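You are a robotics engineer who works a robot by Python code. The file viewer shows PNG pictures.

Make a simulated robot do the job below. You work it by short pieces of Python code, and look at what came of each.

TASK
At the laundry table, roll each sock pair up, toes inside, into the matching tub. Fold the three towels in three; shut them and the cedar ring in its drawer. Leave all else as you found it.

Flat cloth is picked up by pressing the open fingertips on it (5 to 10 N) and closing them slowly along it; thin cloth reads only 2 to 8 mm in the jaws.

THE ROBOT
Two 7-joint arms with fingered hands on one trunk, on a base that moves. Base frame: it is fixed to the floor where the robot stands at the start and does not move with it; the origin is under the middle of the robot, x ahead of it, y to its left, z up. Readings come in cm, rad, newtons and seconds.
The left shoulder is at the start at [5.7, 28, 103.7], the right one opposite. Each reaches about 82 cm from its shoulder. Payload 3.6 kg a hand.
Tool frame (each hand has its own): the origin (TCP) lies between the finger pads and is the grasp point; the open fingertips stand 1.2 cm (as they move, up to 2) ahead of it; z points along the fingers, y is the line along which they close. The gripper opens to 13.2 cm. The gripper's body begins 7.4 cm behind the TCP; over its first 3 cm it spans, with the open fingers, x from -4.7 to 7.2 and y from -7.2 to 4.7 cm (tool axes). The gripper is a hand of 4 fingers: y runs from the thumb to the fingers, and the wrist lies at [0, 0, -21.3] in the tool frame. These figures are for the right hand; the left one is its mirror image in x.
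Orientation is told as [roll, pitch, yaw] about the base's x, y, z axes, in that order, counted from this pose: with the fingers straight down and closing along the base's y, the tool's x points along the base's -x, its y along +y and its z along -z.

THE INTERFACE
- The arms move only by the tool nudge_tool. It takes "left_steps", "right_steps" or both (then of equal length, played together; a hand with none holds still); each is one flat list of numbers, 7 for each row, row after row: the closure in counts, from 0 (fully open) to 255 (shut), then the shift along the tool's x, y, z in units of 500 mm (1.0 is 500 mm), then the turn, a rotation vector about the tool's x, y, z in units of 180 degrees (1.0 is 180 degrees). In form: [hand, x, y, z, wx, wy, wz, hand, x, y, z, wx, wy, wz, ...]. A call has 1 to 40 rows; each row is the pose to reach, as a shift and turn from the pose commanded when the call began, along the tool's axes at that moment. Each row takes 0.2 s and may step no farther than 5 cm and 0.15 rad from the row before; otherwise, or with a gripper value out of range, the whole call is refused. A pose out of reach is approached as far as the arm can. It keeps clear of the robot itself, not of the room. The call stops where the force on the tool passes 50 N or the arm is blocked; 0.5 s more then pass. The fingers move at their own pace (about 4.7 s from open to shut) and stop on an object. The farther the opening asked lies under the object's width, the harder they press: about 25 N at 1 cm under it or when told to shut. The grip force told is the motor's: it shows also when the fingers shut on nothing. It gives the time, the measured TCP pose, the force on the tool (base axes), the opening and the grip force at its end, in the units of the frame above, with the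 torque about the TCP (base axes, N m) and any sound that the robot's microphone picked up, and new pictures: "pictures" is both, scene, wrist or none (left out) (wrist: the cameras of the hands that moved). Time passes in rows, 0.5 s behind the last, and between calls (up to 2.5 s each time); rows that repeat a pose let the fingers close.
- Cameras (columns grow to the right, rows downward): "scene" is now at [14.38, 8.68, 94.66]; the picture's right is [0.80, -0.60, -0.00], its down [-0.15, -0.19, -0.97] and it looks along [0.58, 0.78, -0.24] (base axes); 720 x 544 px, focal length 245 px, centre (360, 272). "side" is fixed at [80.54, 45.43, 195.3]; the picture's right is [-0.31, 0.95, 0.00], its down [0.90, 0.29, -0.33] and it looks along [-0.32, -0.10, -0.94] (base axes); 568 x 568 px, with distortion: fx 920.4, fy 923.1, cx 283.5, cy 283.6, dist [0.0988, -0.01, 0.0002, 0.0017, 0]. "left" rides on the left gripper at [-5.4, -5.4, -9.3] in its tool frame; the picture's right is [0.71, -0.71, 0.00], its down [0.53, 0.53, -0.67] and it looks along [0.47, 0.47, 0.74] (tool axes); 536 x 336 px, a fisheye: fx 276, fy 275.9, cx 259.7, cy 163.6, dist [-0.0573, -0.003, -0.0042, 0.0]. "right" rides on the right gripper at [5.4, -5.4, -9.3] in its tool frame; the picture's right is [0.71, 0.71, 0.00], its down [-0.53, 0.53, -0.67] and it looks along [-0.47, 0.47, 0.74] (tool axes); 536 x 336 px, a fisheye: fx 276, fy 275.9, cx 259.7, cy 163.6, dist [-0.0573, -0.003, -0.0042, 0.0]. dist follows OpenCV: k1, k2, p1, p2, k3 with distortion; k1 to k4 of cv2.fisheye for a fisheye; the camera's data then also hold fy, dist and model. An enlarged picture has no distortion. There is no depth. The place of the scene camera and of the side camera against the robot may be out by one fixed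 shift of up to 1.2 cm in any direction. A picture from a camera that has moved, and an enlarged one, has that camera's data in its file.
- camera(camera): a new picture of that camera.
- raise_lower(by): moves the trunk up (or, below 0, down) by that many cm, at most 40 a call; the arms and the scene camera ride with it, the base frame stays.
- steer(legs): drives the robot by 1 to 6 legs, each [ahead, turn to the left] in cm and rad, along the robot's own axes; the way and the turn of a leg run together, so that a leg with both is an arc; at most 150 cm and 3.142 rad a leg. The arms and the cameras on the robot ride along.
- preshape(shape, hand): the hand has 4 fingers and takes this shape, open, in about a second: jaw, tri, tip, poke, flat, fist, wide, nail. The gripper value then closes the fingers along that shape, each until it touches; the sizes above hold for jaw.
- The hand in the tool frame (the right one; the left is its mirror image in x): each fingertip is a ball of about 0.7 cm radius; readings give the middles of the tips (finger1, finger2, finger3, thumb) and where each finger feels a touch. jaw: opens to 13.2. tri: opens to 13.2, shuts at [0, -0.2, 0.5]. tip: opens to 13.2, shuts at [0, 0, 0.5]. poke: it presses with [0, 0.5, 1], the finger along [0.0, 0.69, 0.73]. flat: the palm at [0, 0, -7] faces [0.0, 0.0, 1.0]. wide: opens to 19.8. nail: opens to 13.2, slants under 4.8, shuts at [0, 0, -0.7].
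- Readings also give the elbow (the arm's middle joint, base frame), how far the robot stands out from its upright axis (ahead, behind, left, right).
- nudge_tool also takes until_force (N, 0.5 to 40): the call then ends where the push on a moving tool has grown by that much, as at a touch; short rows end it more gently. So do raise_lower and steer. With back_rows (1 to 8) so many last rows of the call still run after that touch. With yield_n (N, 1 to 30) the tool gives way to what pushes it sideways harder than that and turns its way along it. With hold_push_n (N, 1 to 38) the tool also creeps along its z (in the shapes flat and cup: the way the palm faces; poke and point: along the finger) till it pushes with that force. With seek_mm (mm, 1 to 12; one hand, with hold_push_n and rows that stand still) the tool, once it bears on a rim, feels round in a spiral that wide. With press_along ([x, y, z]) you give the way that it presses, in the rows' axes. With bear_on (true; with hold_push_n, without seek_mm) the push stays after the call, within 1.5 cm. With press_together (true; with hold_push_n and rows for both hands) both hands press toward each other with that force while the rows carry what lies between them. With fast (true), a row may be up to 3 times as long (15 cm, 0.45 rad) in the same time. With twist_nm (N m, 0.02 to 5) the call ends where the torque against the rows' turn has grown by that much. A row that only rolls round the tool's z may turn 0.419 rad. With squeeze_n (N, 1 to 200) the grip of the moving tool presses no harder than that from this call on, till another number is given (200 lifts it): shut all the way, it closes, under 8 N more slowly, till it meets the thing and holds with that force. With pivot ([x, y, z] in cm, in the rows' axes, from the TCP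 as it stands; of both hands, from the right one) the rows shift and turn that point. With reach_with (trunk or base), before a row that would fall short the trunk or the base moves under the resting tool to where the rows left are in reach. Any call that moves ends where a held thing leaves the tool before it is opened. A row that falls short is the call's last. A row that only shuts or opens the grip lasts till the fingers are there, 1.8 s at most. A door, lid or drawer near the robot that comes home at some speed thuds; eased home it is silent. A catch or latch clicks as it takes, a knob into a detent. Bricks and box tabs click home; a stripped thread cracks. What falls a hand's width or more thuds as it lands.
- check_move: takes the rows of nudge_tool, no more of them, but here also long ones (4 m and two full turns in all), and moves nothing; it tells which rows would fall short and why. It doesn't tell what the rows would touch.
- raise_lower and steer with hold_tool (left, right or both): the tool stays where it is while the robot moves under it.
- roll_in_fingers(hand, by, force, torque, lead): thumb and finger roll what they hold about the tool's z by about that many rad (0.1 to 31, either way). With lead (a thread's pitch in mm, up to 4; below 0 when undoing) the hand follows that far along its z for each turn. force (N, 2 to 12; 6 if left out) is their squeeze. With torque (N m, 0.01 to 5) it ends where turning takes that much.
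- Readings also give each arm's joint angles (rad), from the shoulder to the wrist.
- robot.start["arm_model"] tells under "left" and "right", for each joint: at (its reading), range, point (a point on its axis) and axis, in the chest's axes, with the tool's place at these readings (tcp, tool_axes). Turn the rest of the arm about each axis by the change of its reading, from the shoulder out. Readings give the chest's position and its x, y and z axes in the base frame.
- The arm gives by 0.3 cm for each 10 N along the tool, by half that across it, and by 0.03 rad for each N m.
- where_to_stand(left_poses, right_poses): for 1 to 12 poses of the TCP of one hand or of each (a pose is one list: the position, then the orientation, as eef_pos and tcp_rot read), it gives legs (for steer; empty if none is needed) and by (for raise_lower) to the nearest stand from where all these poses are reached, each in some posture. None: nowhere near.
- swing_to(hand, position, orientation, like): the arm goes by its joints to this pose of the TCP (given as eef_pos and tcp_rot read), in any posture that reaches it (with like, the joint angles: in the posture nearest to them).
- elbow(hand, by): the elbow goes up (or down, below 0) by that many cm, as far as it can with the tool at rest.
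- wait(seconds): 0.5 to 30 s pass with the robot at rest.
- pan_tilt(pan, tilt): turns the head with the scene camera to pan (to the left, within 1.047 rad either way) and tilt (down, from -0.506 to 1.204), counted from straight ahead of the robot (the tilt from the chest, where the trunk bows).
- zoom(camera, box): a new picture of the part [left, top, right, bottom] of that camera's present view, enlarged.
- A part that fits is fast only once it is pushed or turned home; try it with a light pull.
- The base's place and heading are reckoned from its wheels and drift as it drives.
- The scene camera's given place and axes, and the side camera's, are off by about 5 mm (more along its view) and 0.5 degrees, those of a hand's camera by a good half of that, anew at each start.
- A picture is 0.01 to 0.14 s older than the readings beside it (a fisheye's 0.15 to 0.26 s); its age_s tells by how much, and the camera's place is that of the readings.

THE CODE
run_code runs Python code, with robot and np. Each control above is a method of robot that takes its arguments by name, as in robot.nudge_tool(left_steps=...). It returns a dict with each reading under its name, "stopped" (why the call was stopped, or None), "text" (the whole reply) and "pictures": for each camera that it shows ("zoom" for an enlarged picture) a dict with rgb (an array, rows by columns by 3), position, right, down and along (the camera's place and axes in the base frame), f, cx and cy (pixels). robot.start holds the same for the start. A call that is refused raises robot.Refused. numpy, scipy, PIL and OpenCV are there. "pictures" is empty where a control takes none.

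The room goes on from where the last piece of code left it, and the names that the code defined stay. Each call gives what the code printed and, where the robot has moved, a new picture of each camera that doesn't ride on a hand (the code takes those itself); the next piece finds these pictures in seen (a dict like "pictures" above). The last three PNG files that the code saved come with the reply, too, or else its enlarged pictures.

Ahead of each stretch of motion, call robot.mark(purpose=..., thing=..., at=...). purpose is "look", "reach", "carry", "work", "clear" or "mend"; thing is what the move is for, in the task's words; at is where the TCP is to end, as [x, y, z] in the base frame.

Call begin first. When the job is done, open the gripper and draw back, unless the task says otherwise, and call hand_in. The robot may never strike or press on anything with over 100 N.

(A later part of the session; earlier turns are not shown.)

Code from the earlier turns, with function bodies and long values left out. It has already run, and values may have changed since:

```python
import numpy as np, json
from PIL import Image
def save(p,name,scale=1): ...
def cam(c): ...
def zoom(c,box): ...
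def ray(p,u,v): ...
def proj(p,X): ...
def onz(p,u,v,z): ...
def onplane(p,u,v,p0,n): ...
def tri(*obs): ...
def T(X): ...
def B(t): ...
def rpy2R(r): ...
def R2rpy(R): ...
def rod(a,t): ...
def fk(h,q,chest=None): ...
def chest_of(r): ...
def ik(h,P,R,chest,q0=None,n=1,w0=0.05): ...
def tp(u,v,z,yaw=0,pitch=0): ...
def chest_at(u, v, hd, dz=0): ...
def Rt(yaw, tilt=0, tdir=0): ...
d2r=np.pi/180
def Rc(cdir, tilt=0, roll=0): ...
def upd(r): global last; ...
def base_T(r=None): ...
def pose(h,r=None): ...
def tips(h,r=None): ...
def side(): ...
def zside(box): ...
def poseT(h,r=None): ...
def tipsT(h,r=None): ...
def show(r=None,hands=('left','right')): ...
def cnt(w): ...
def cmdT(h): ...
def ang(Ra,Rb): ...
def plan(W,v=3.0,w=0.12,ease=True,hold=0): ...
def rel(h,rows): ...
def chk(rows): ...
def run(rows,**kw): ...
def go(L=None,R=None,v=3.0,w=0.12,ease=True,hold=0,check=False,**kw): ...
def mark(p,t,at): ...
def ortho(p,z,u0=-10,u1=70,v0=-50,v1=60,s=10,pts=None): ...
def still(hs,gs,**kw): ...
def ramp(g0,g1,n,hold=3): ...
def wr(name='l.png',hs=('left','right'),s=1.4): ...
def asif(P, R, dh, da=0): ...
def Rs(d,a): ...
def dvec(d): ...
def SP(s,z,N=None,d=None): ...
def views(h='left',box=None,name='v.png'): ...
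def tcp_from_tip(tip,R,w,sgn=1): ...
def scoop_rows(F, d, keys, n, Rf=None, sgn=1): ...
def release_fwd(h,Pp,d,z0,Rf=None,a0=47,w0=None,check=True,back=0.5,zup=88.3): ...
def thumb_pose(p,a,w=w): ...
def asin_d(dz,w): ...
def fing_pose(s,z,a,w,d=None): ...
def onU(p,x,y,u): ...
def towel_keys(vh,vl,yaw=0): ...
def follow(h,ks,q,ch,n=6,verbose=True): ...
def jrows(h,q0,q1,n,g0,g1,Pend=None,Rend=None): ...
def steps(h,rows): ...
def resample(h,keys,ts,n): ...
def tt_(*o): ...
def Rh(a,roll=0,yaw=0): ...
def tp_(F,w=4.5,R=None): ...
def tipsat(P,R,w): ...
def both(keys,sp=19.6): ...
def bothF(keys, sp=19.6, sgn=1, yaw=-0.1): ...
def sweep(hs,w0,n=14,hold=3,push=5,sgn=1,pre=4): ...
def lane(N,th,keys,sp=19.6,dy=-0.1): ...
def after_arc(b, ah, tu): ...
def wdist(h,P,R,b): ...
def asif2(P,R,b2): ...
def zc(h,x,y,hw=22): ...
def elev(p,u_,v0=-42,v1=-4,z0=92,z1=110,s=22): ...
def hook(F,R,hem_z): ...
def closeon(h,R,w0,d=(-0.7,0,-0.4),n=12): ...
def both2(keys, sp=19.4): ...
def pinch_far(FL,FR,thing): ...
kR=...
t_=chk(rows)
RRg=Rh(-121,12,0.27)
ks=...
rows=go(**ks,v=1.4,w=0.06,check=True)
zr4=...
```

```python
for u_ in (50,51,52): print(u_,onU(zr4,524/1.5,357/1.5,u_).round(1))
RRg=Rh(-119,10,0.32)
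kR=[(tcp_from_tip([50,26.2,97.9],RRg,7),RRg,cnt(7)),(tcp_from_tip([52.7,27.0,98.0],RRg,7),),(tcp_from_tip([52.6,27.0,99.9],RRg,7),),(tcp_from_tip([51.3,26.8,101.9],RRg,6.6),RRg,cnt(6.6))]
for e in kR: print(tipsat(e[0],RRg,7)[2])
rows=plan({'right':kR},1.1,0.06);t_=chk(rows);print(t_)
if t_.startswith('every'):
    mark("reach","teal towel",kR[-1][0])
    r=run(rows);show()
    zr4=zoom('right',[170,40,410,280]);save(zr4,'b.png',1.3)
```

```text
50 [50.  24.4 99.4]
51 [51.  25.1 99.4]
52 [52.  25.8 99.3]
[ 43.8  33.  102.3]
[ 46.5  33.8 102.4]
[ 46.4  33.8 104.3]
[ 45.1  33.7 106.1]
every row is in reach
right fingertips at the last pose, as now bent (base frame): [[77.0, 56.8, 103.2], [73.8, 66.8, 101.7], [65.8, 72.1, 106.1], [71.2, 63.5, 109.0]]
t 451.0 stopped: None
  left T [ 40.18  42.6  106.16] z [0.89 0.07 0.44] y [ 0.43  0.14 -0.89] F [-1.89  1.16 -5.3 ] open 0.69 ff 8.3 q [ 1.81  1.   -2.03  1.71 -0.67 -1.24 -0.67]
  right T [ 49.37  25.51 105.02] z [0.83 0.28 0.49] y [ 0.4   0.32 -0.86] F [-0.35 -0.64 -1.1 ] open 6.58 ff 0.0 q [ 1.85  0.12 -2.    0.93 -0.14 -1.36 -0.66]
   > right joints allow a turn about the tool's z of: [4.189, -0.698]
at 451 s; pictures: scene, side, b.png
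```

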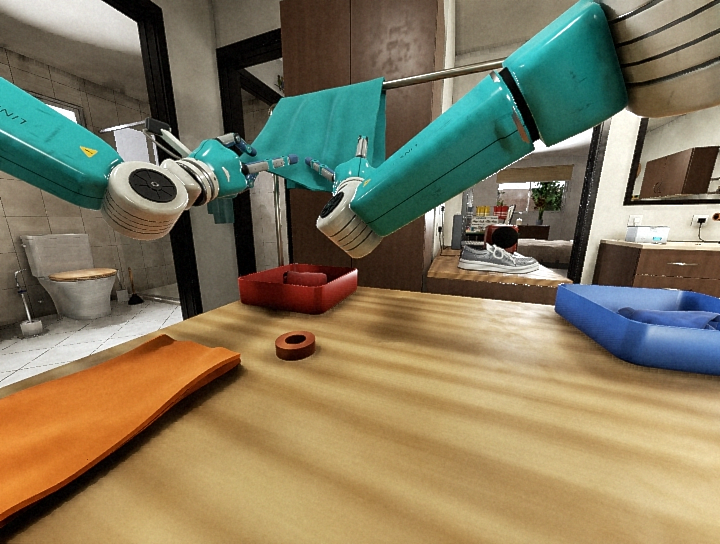

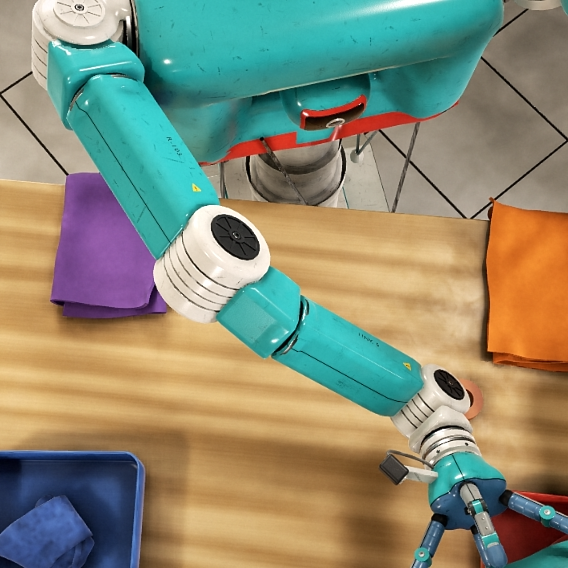

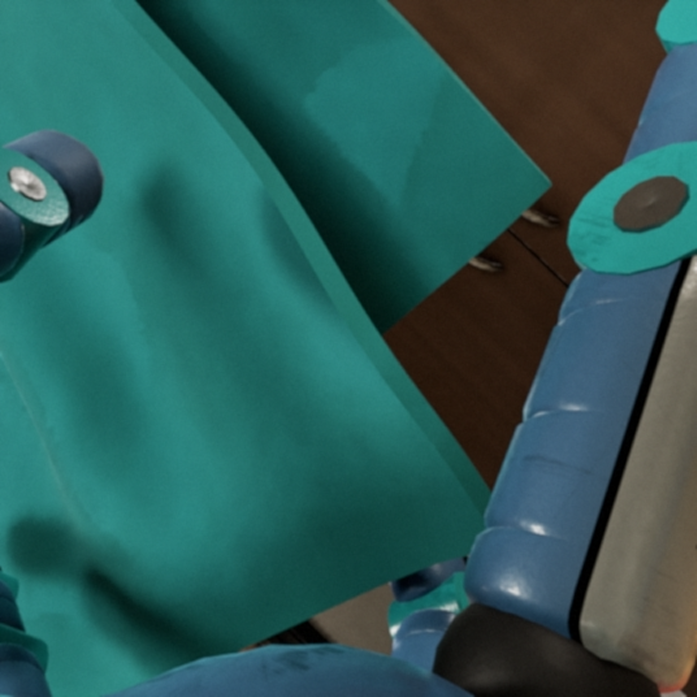

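```python
rr=closeon('right',RRg,6.6,d=(-0.7,-0.2,-0.7),n=11)
mark("reach","teal towel",rr[-1][0])
r=run({'right':rr},squeeze_n=8);show()
r_=np.hstack([zoom('left',[130,40,370,280])['rgb'],zoom('right',[170,40,410,280])['rgb']]);save(r_,'b.png',1.3)
print(np.linalg.norm(poseT('left')[0]-poseT('right')[0]))
```

```text
t 454.4 stopped: None
  left T [ 40.18  42.59 106.15] z [0.89 0.07 0.44] y [ 0.43  0.14 -0.89] F [-1.79  1.13 -5.4 ] open 0.69 ff 8.0 q [ 1.81  1.   -2.03  1.71 -0.67 -1.24 -0.67]
  right T [ 49.87  26.26 101.7 ] z [0.83 0.28 0.49] y [ 0.4   0.32 -0.86] F [-0.74 -0.55 -0.7 ] open 0.58 ff 8.0 q [ 1.76  0.04 -2.02  0.77 -0.18 -1.32 -0.62]
   > right joints allow a turn about the tool's z of: [4.014, -0.349]
19.497781925131893
at 455 s; pictures: scene, side, b.png
```

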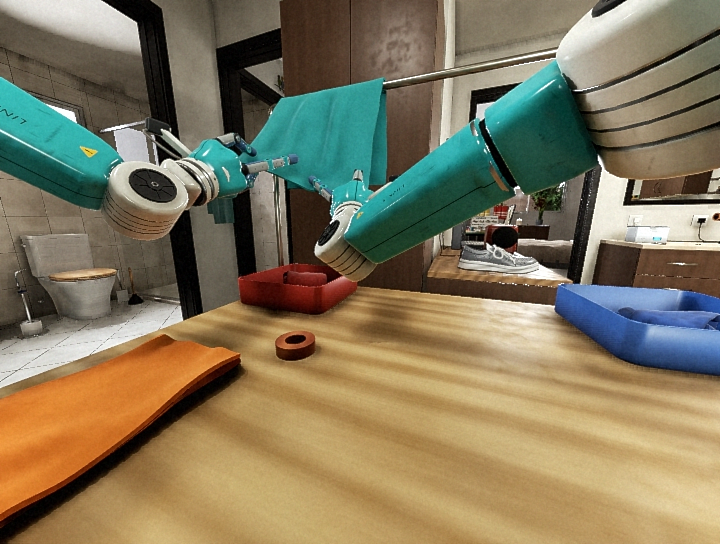

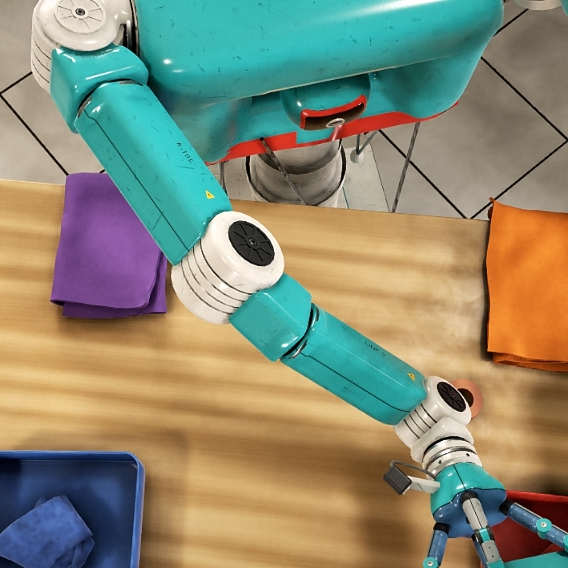

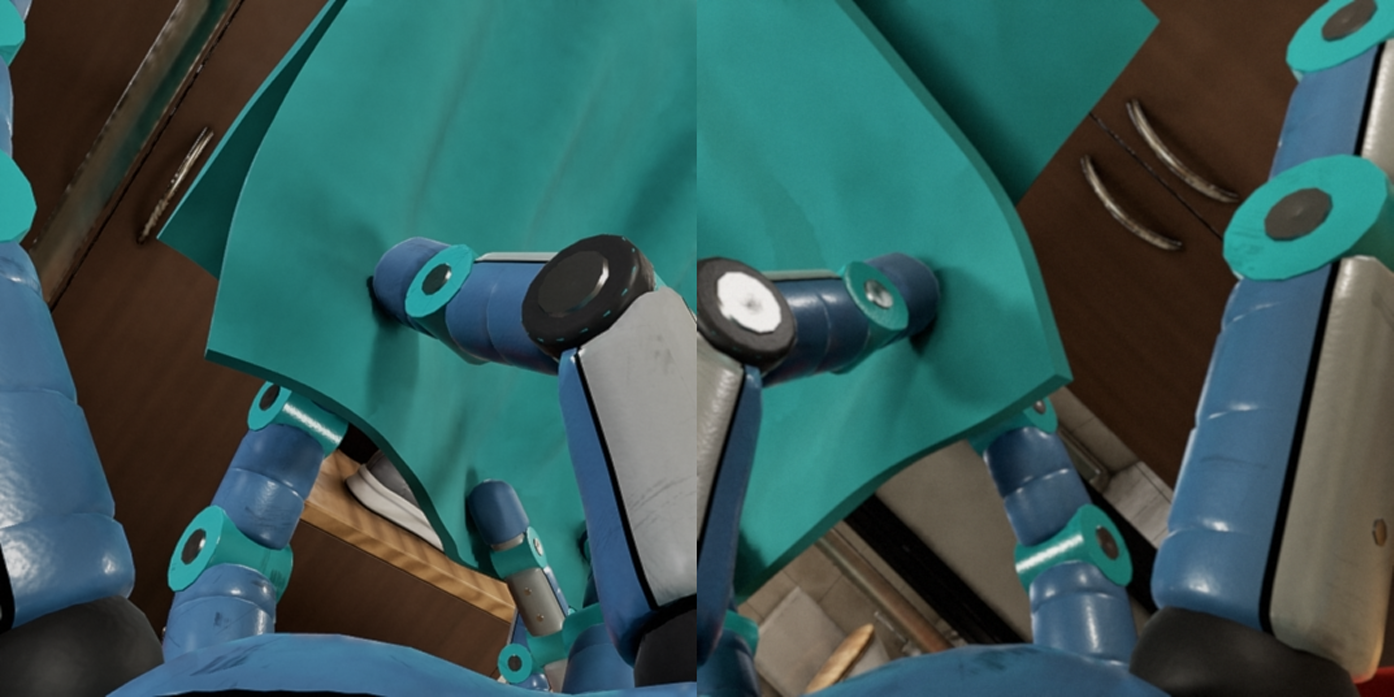

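```python
ks=both2([(39.5,34,109,-117,0.03),(35,33,125,-118,0.08),(31,31,143,-123,0.16),(27,27,158,-128,0.27)],sp=19.5)
ks['R'][0]=(ks['R'][0][0],Rh(-117,7,0.2));ks['R'][1]=(ks['R'][1][0],Rh(-118,6,0.2));ks['R'][2]=(ks['R'][2][0],Rh(-123,6,0.22))
rows=plan({'left':ks['L'],'right':ks['R']},3.8,0.1);t_=chk(rows);print(t_)
if t_.startswith('every'):
    mark("carry","teal towel",[35.3,5.8,125.5])
    r=run(rows);show()
    if not r['stopped']:
        r=upd(robot.steer(legs=[[-6,-0.31]]));print(base_T(),r['stopped'])
        r=go(**both2([(31.5,8.5,143,-103,-0.02),(35.3,5.8,125.5,-72,0)],sp=19.5),v=3.6,w=0.11);show()
        ps=cam('scene');save(ps,'a.png',1.5)
```

```text
every row is in reach
left fingertips at the last pose, as now bent (base frame): [[41.5, 76.5, 158.8], [46.1, 70.5, 157.5], [49.8, 62.9, 157.3], [45.3, 69.9, 158.7]]
right fingertips at the last pose, as now bent (base frame): [[59.3, 45.7, 157.4], [55.4, 53.2, 157.7], [50.2, 60.0, 158.7], [54.7, 52.7, 158.9]]
t 458.6 stopped: None
  left T [ 24.42  36.5  158.  ] z [0.76 0.21 0.61] y [ 0.56  0.26 -0.79] F [-2.11  1.1  -6.2 ] open 0.67 ff 8.1 q [ 2.68  1.15 -1.71  1.48  0.39 -0.81 -1.65]
  right T [ 29.71  17.59 158.17] z [0.76 0.21 0.61] y [ 0.56  0.26 -0.78] F [-0.77 -0.23 -1.3 ] open 0.58 ff 8.1 q [ 2.65  0.47 -1.54  0.95  0.39 -1.09 -1.59]
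   > left joints allow a turn about the tool's z of: [1.571, -6.109]
   > right joints allow a turn about the tool's z of: [3.665, -1.745]
[-23.04   0.91   0.01] None
t 463.6 stopped: None
  left T [ 35.14  15.53 125.37] z [ 0.95 -0.   -0.31] y [-0.31  0.11 -0.95] F [-0.3   1.81 -4.4 ] open 0.66 ff 8.1 q [ 2.48  1.02 -1.72  1.72  1.18 -1.13 -1.87]
  right T [ 35.25  -4.   125.49] z [ 0.95 -0.   -0.31] y [-0.31  0.1  -0.95] F [-0.31 -0.44 -0.6 ] open 0.54 ff 8.1 q [ 2.33  0.76 -1.45  1.54  1.07 -1.36 -1.66]
   > left joints allow a turn about the tool's z of: [1.222, -6.109]
   > right joints allow a turn about the tool's z of: [5.585, -1.396]
at 464 s; pictures: scene, side, a.png
```

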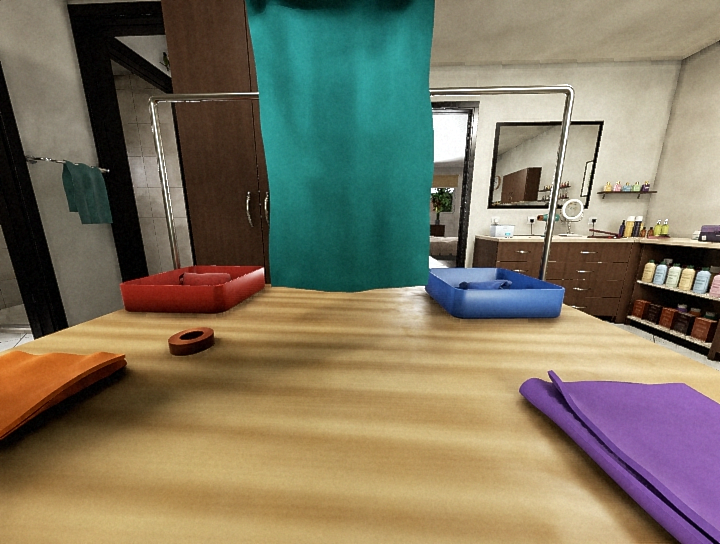

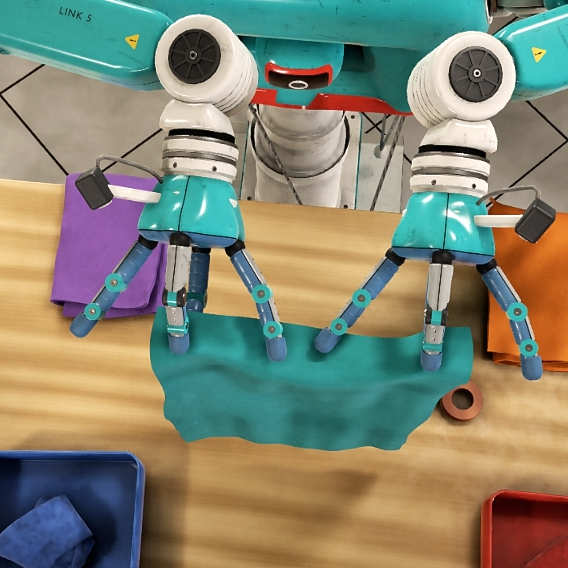

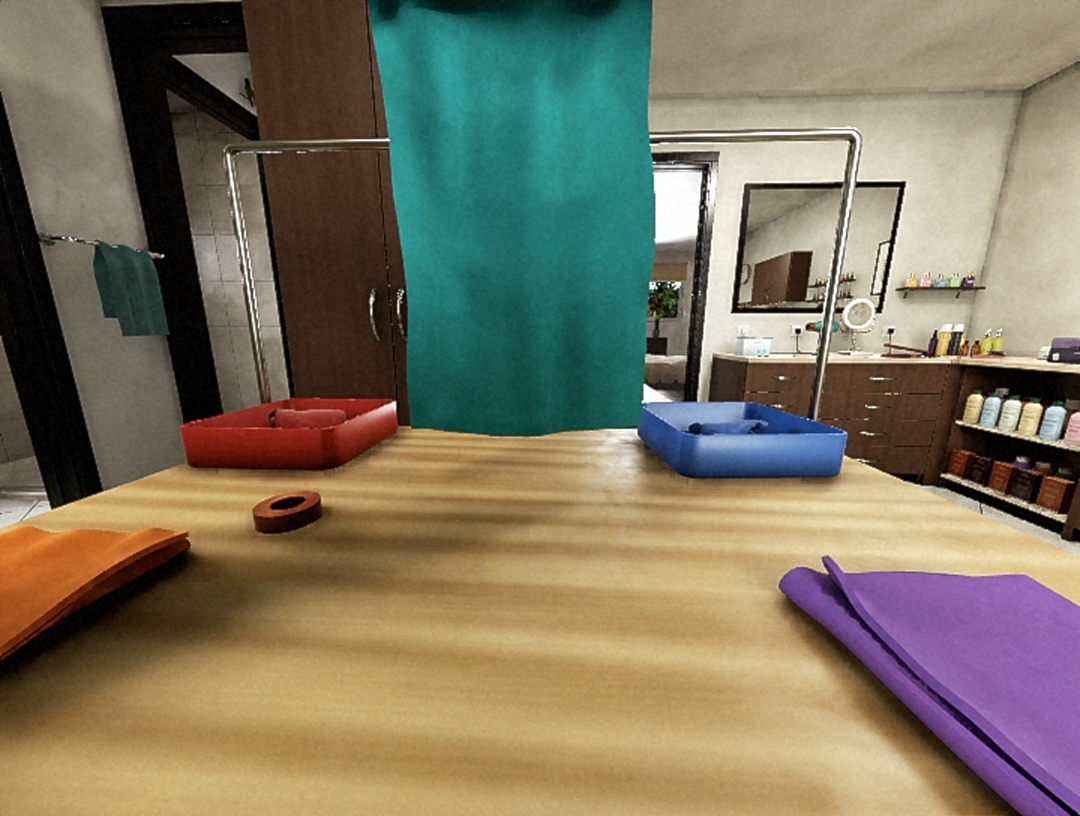

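```python
ks=both2([(35.6,6.1,122.4,-68,0),(31.6,6.0,118.1,-60,0),(23.2,5.7,111.7,-43,0),(14.3,5.4,102.5,-21,0),(5.7,5.2,93.7,0,0)],sp=19.5)
rows=plan({'left':ks['L'],'right':ks['R']},2.2,0.09);t_=chk(rows);print(t_)
if t_.startswith('every'):
    mark("work","teal towel",[5.7,5.2,93.7])
    r=run(rows);show()
    sd=side();im=ortho(sd,78.2,-5,50,-20,32,s=16);Image.fromarray(im).save('a.png')
```

```text
every row is in reach
left fingertips at the last pose, as now bent (base frame): [[31.1, 52.2, 93.3], [31.2, 44.6, 93.2], [33.2, 36.4, 93.6], [32.7, 44.8, 93.2]]
right fingertips at the last pose, as now bent (base frame): [[37.3, 17.6, 93.7], [35.5, 25.8, 93.4], [35.3, 33.3, 93.4], [36.9, 25.9, 93.4]]
t 470.7 stopped: None
  left T [ 5.72 14.84 93.62] z [ 0.  0. -1.] y [-1.   0.1  0. ] F [ 0.39 -0.09  0.  ] open 0.64 ff 8.5 q [ 2.26  1.04 -1.7   2.36  2.09 -1.18 -1.66]
  right T [ 5.59 -4.4  93.8 ] z [-0.  0. -1.] y [-0.99  0.1   0.  ] F [ 0.17 -0.14  0.2 ] open 0.51 ff 8.1 q [ 1.98  0.74 -1.3   2.18  1.97 -1.43 -1.18]
   > left joints allow a turn about the tool's z of: [1.396, -5.411]
   > right joints allow a turn about the tool's z of: [4.887, -1.92]
at 471 s; pictures: scene, side, a.png
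```

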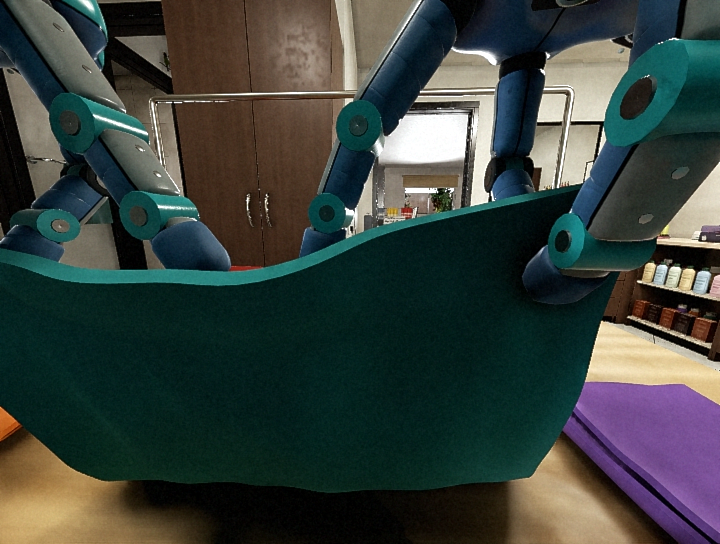

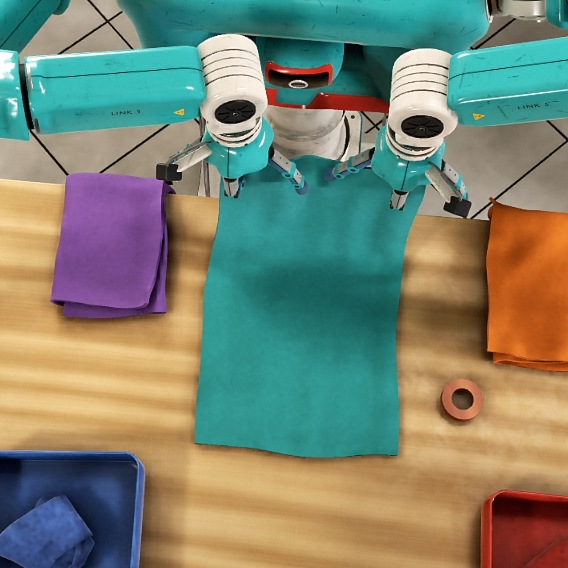

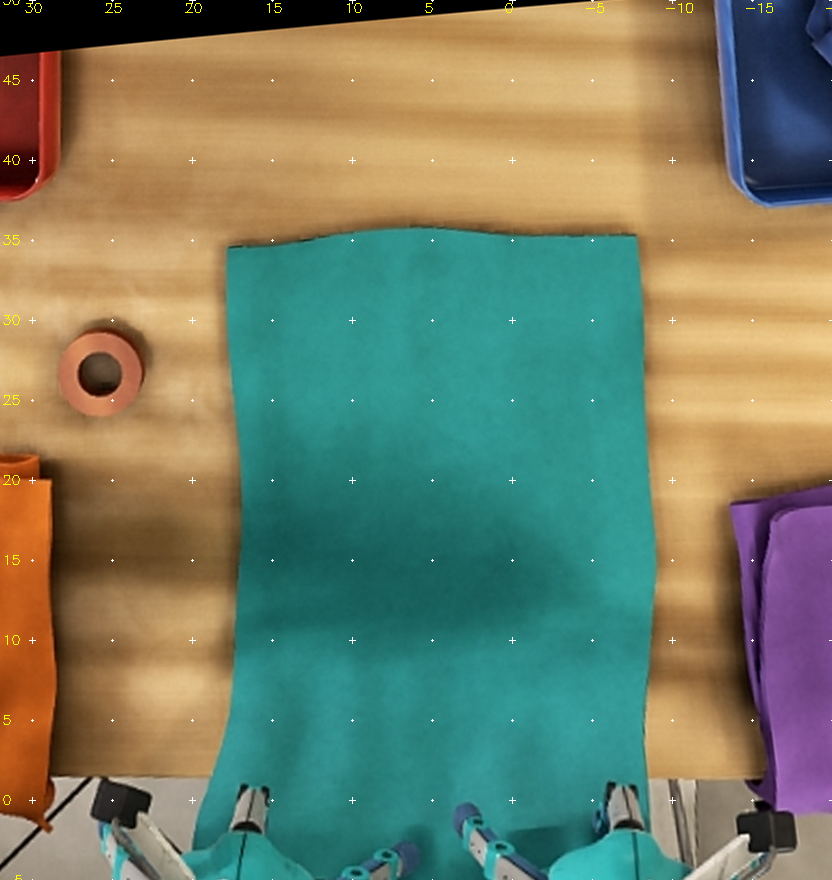

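```python
ks=both2([(8,4.9,89.8,10,0),(11.9,4.5,85.9,21,0),(15.2,4.2,82.7,31,0),(16.3,4.1,81.1,35,0)],sp=19.5)
mark("work","teal towel",[16.3,4.1,81.1])
r=go(**ks,v=1.8,w=0.08);show()
im1=ortho(side(),78.8,-2,42,-18,22,s=16)
ks=bothF([(17.8,4.3,80.5,35,2.6),(20.3,4.5,80.8,32,3.8),(24.5,4.8,82.0,21,3.6),(31,5.4,82.2,8,3.4),(37.2,5.7,80.7,4,3.4)],sp=19.9,sgn=-1)
mark("reach","teal towel",[35,5.8,81.3])
r=go(**ks,v=1.8,w=0.08);show()
im=ortho(side(),78.8,-2,42,-18,22,s=16);save(np.hstack([im1,im]),'a.png')
pl=cam('left');pr=cam('right')
save(np.hstack([ortho(pl,78.3,22,44,2,24,s=25,pts=tipsT('left')),ortho(pr,78.3,22,44,-16,6,s=25,pts=tipsT('right'))]),'b.png')
```

```text
t 473.9 stopped: None
  left T [16.34 13.84 81.12] z [-0.57  0.05 -0.82] y [-0.81  0.08  0.57] F [ 0.06 -0.63  0.9 ] open 0.62 ff 8.0 q [ 1.77  0.64 -1.78  1.45  2.33 -1.52 -2.29]
  right T [16.39 -5.64 81.06] z [-0.57  0.06 -0.82] y [-0.82  0.08  0.57] F [-0.17  0.14  0.2 ] open 0.51 ff 8.4 q [ 1.55  0.56 -1.41  1.39  2.14 -1.61 -1.94]
   > left joints allow a turn about the tool's z of: [0.873, -5.585]
   > right joints allow a turn about the tool's z of: [5.411, -1.047]
t 478.0 stopped: None
  left T [34.97 15.79 81.33] z [-0.07  0.01 -1.  ] y [-0.99  0.1   0.07] F [0.43 0.1  0.  ] open 3.46 ff 0.1 q [ 1.79  0.55 -1.8   1.01  2.05 -1.34 -2.54]
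  right T [34.93 -4.09 81.38] z [-0.07  0.01 -1.  ] y [-0.99  0.1   0.07] F [-0.07 -0.29  0.1 ] open 3.63 ff 0.1 q [ 1.71  0.31 -1.49  0.77  1.81 -1.5  -2.26]
   > left joints allow a turn about the tool's z of: [0.524, -5.76]
   > right joints allow a turn about the tool's z of: [5.411, -0.698]
at 478 s; pictures: scene, side, a.png, b.png
```

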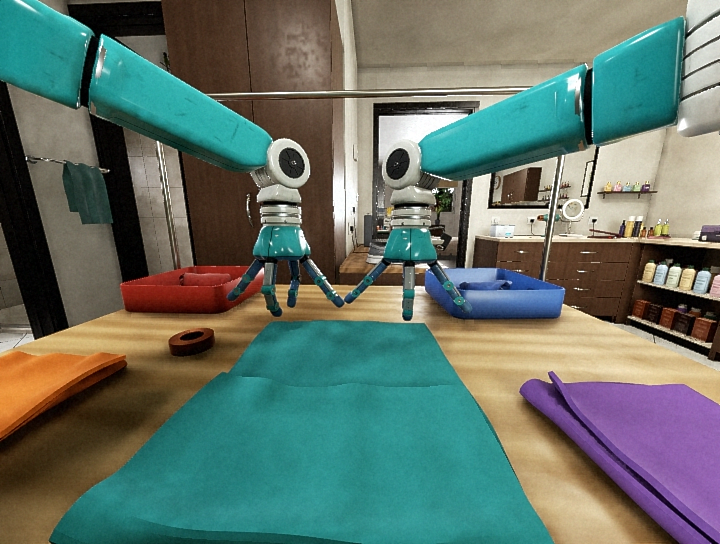

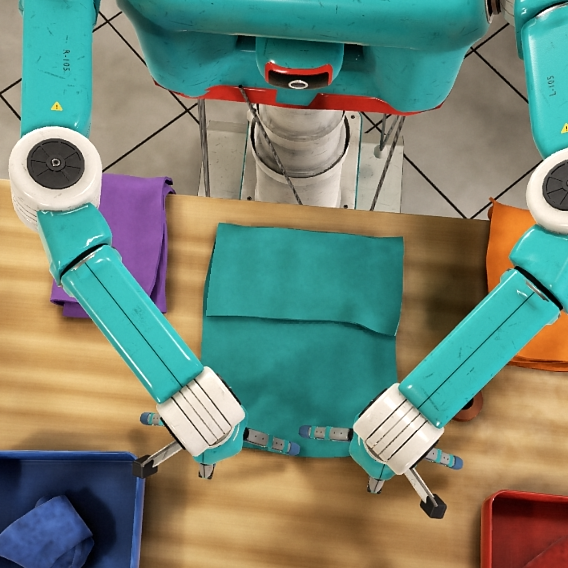

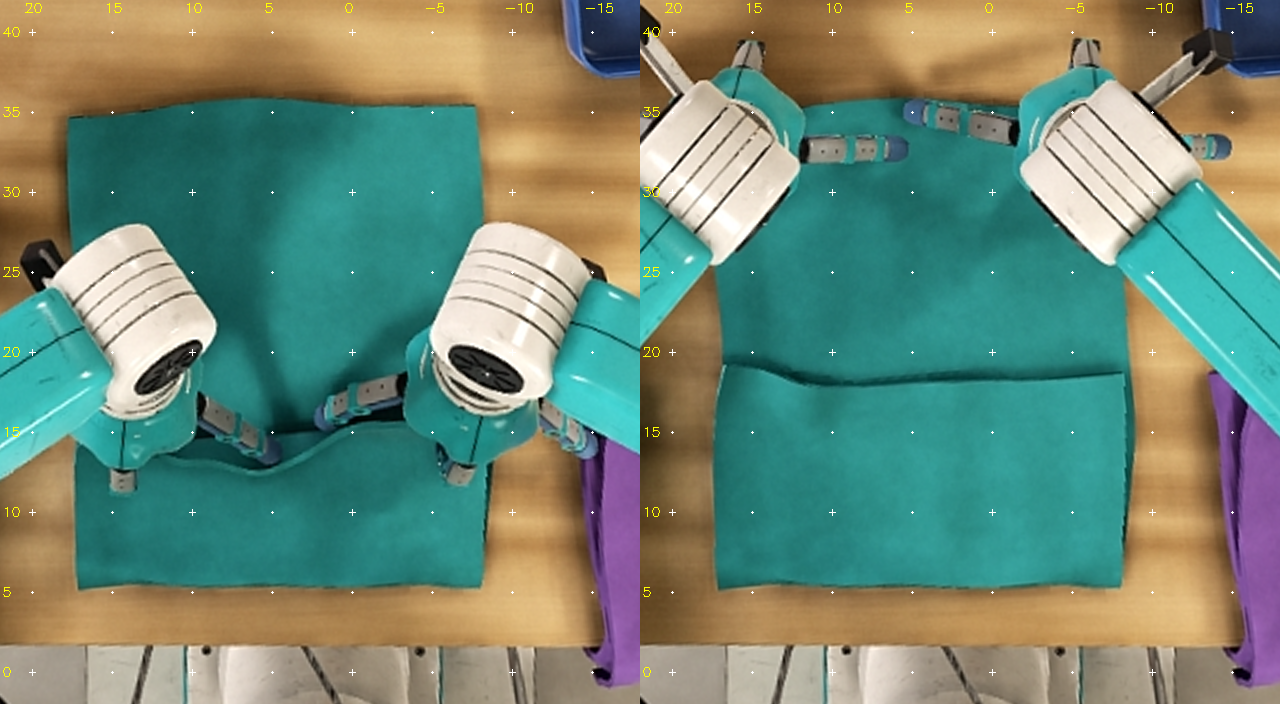

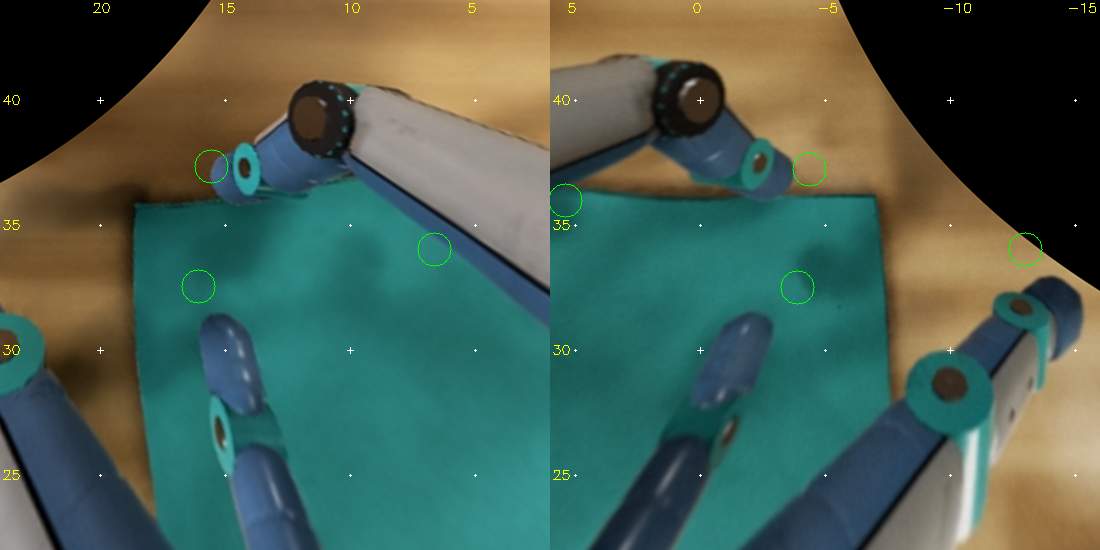

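```python
pinch_far([32.6,15.8,79.1],[32.5,-4.3,79.35],"teal towel")
Nn=(6.7,5.2)
mark("work","teal towel",[32.5,5.7,83.5])
pL_,pR_=poseT('left')[0],poseT('right')[0];Rp=Rh(1,0,-0.1)
r=go(L=[(pL_+[-0.1,0,1.8],Rp),([32.6,15.6,83.5],)],R=[(pR_+[-0.1,0,1.6],Rp),([32.6,-4.2,83.5],)],v=1.0,squeeze_n=8);show()
r_=np.hstack([zoom('left',[150,50,370,270])['rgb'],zoom('right',[170,50,390,270])['rgb']]);save(r_,'b.png',1.2)
im=ortho(side(),78.8,-2,42,-18,22,s=16);save(im,'a.png')
```

```text
t 482.6 stopped: None
  left T [33.45 15.69 78.76] z [-0.06  0.   -1.  ] y [-0.99  0.1   0.06] F [ 2.01 -1.49  5.3 ] open 1.36 ff 8.3 q [ 1.76  0.58 -1.8   1.13  2.   -1.26 -2.47]
  right T [33.35 -4.28 79.07] z [-0.07  0.01 -1.  ] y [-0.99  0.1   0.07] F [1.64 0.44 6.4 ] open 1.49 ff 8.2 q [ 1.66  0.36 -1.49  0.92  1.77 -1.44 -2.17]
   > left_touch: [-, -, -, [-0.15, -1.02, 1.11]]
   > right_touch: [-, -, -, [0.04, -1.05, 0.99]]
   > left joints allow a turn about the tool's z of: [0.524, -5.76]
   > right joints allow a turn about the tool's z of: [5.236, -0.698]
left [[34.11, 23.22, 78.34], [32.87, 15.78, 78.7], [32.7, 7.84, 78.58], [34.31, 15.61, 78.44]]
right [[32.51, -11.86, 78.66], [32.72, -4.21, 79.08], [34.25, 4.0, 78.95], [34.35, -4.38, 78.73]]
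t 484.3 stopped: None
  left T [32.6  15.67 83.38] z [-0.03  0.   -1.  ] y [-0.99  0.11  0.03] F [ 0.42 -0.41 -0.1 ] open 1.3 ff 8.2 q [ 1.84  0.67 -1.76  1.25  1.98 -1.29 -2.4 ]
  right T [32.62 -4.23 83.5 ] z [-0.02 -0.   -1.  ] y [-0.99  0.1   0.02] F [-0.02 -0.1  -0.1 ] open 1.31 ff 8.1 q [ 1.72  0.44 -1.46  1.07  1.76 -1.47 -2.07]
   > left joints allow a turn about the tool's z of: [0.524, -5.76]
   > right joints allow a turn about the tool's z of: [5.236, -0.873]
at 484 s; pictures: scene, side, b.png, a.png
```

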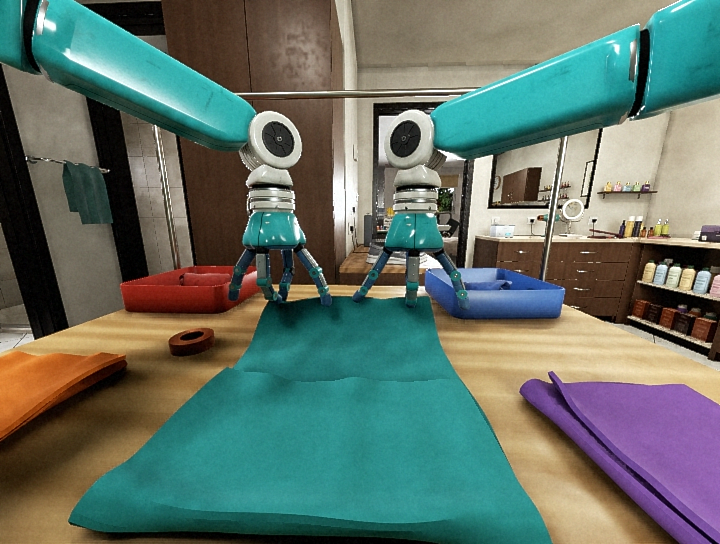

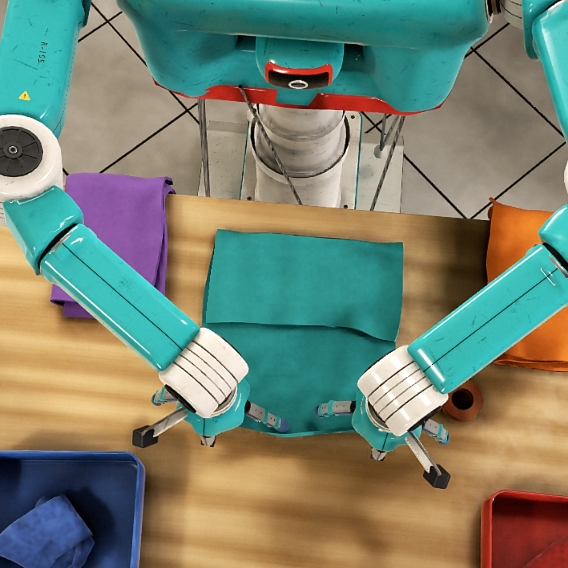

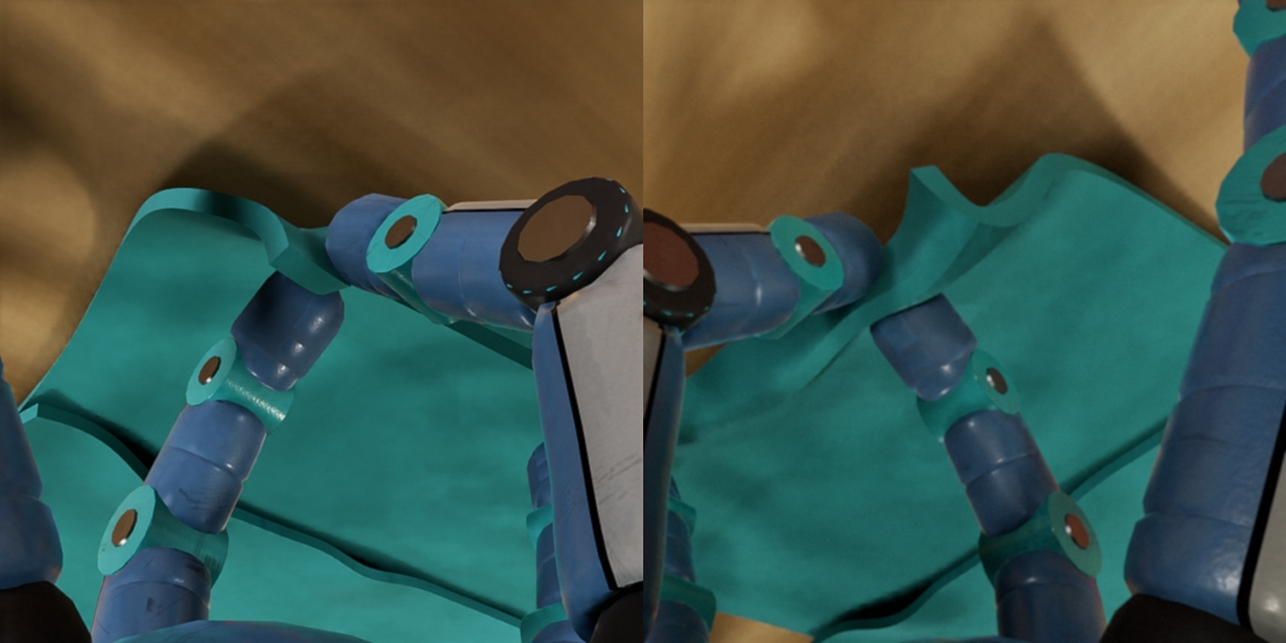

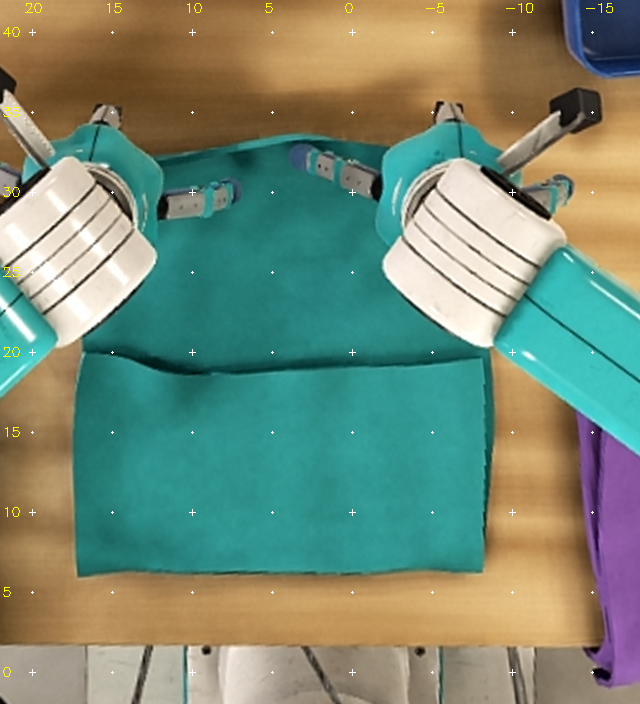

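```python
Nn=(7.0,4.9)
ks=lane(Nn,0,[(21.8,89.2,-2,None,0.5),(14.6,91.8,-7,None,0.3),(8.2,89.4,-13),(4.2,85,-18),(2.8,81.7,-20)],sp=19.7)
rows=plan({'left':ks['L'],'right':ks['R']},2.0,0.08);t_=chk(rows);print(t_)
if t_.startswith('every'):
    mark("work","teal towel",[9.8,4.9,81.7])
    r=run(rows);show()
    im1=ortho(side(),79.3,-2,32,-18,22,s=16)
    mark("clear","teal towel",[8.2,4.9,84.2])
    r=go(**lane(Nn,0,[(1.7,82.1,-15,cnt(3.0)),(1.2,84.2,-8,cnt(4.2))],sp=19.9),v=1.2,w=0.06);show()
    im=ortho(side(),79.3,-2,32,-18,22,s=16);save(np.hstack([im1,im]),'a.png')
    r_=np.hstack([cam('left')['rgb'],cam('right')['rgb']]);save(r_,'b.png',1.5)
```

```text
every row is in reach
left fingertips at the last pose, as now bent (base frame): [[35.2, 52.9, 81.2], [35.5, 45.3, 81.2], [37.1, 38.0, 81.2], [37.0, 45.5, 81.6]]
right fingertips at the last pose, as now bent (base frame): [[41.6, 18.7, 81.3], [39.8, 26.1, 81.2], [39.4, 34.2, 81.5], [41.4, 26.3, 81.7]]
t 488.3 stopped: None
  left T [ 9.74 14.67 81.52] z [ 0.34 -0.03 -0.94] y [-0.93  0.09 -0.35] F [-0.1   0.02 -1.3 ] open 1.25 ff 8.1 q [ 2.28  0.71 -2.15  2.51  1.1  -0.85 -0.89]
  right T [ 9.77 -5.08 81.66] z [ 0.33 -0.03 -0.94] y [-0.94  0.09 -0.33] F [-0.11 -0.49  0.3 ] open 1.26 ff 7.8 q [ 1.85  0.57 -1.59  2.31  1.3  -1.42 -0.88]
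   > left joints allow a turn about the tool's z of: [3.142, -4.014]
   > right joints allow a turn about the tool's z of: [4.014, -2.269]
t 490.6 stopped: None
  left T [ 8.2  14.83 84.22] z [ 0.14 -0.01 -0.99] y [-0.98  0.1  -0.14] F [ 0.34  0.13 -0.6 ] open 4.18 ff 0.2 q [ 2.4   0.78 -2.16  2.43  1.64 -0.7  -1.37]
  right T [ 8.2  -5.01 84.22] z [ 0.14 -0.01 -0.99] y [-0.98  0.1  -0.14] F [ 0.01 -0.41  0.  ] open 4.18 ff 0.1 q [ 1.84  0.65 -1.49  2.26  1.55 -1.36 -1.05]
   > left joints allow a turn about the tool's z of: [1.571, -5.061]
   > right joints allow a turn about the tool's z of: [4.014, -1.92]
at 491 s; pictures: scene, side, a.png, b.png
```

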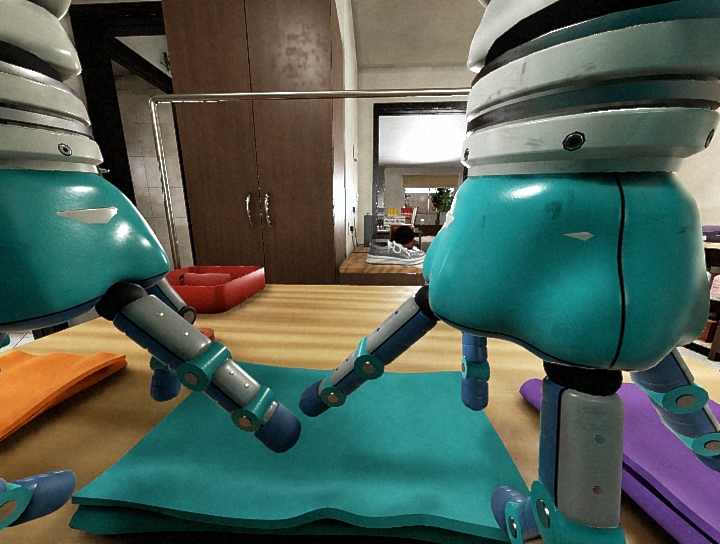

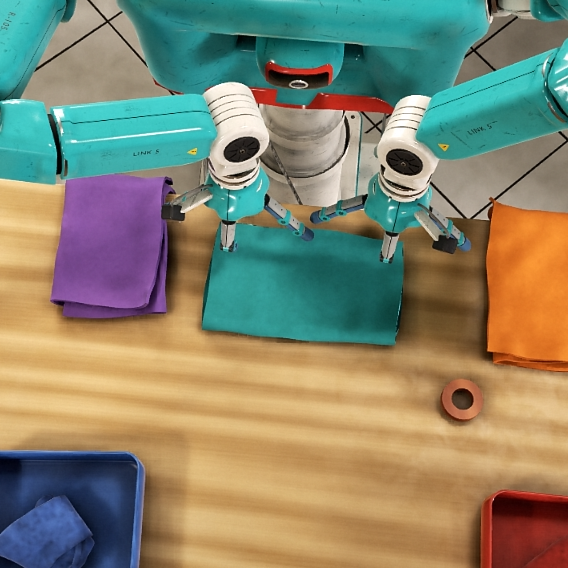

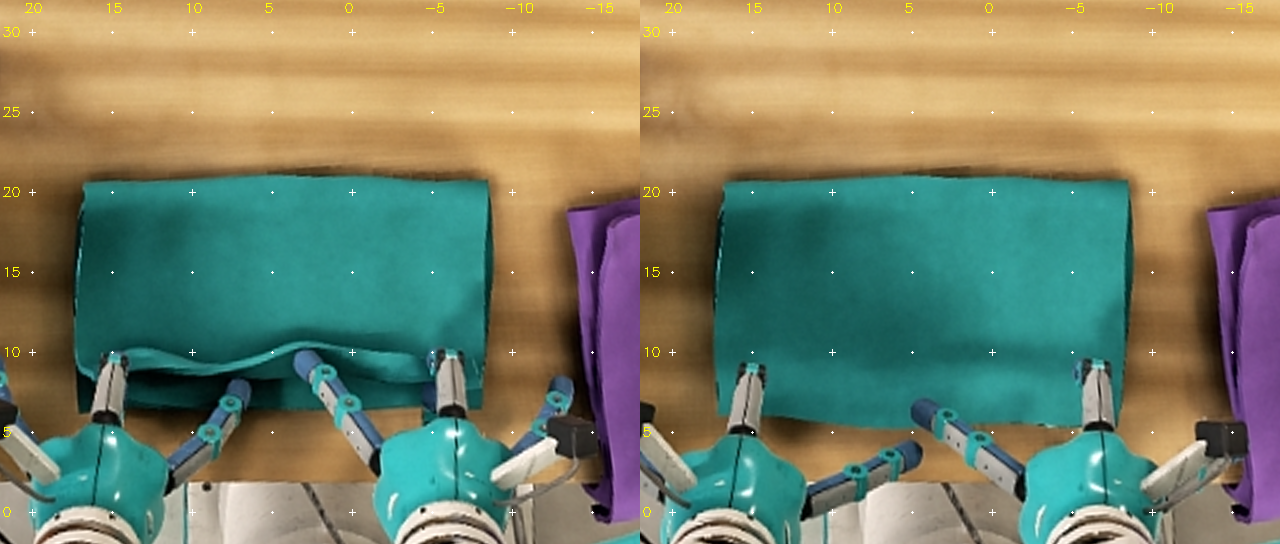

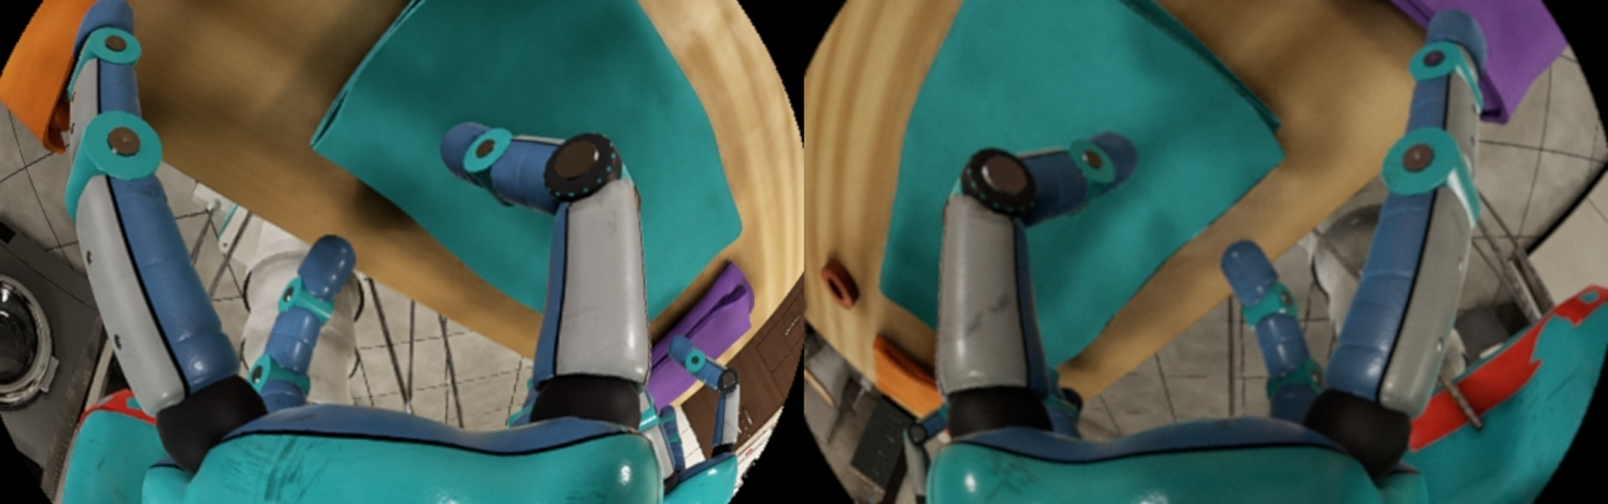

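```python
Ra=Rh(0,0,82*d2r);Rb=Rh(0,0,-8*d2r)
ks=dict(L=[([17,22.5,87],Rh(-4,0,-0.05),cnt(6.5)),([27.5,26.4,83.5],Rh(0,0,0),cnt(8))],R=[([11,-2.5,85],Rh(-3,0,0.5),cnt(8)),([14.0,5.2,80.8],Ra,cnt(11.5))])
rows=go(**ks,v=2.5,w=0.13,check=True)
t_=chk({'right':rows['right']+[(np.array([11,3.5,80.5]),Rb,cnt(9)),(np.array([10,-3.3,80.5]),Rb,cnt(9))],'left':rows['left']+[rows['left'][-1]]*2});print(t_)
for (P_,R_,g),(P2,R2,g2) in list(zip(rows['left'],rows['right']))[::2]:
    a1=tipsat(P_,R_,6);a2=tipsat(P2,R2,8);print(np.linalg.norm(a1[:,None]-a2[None],axis=2).min().round(1),end=' ')
```

```text
15 rows: every row is in reach
left fingertips at the last pose, as now bent (base frame): [[48.6, 70.2, 84.5], [48.1, 60.2, 83.0], [52.9, 51.5, 84.5], [53.3, 61.4, 83.0]]
right fingertips at the last pose, as now bent (base frame): [[51.5, 37.9, 81.5], [42.5, 34.4, 80.3], [32.9, 36.3, 81.5], [42.0, 39.9, 80.3]]
every row is in reach
left fingertips at the last pose, as now bent (base frame): [[48.6, 70.2, 84.5], [48.1, 60.2, 83.0], [52.9, 51.5, 84.5], [53.3, 61.4, 83.0]]
right fingertips at the last pose, as now bent (base frame): [[41.1, 18.7, 81.2], [37.6, 27.7, 80.0], [39.5, 37.3, 81.2], [43.1, 28.2, 80.0]]
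2.1 4.8 8.5 12.1 13.3 13.4 14.1 13.9
at 491 s; pictures: scene, side
```

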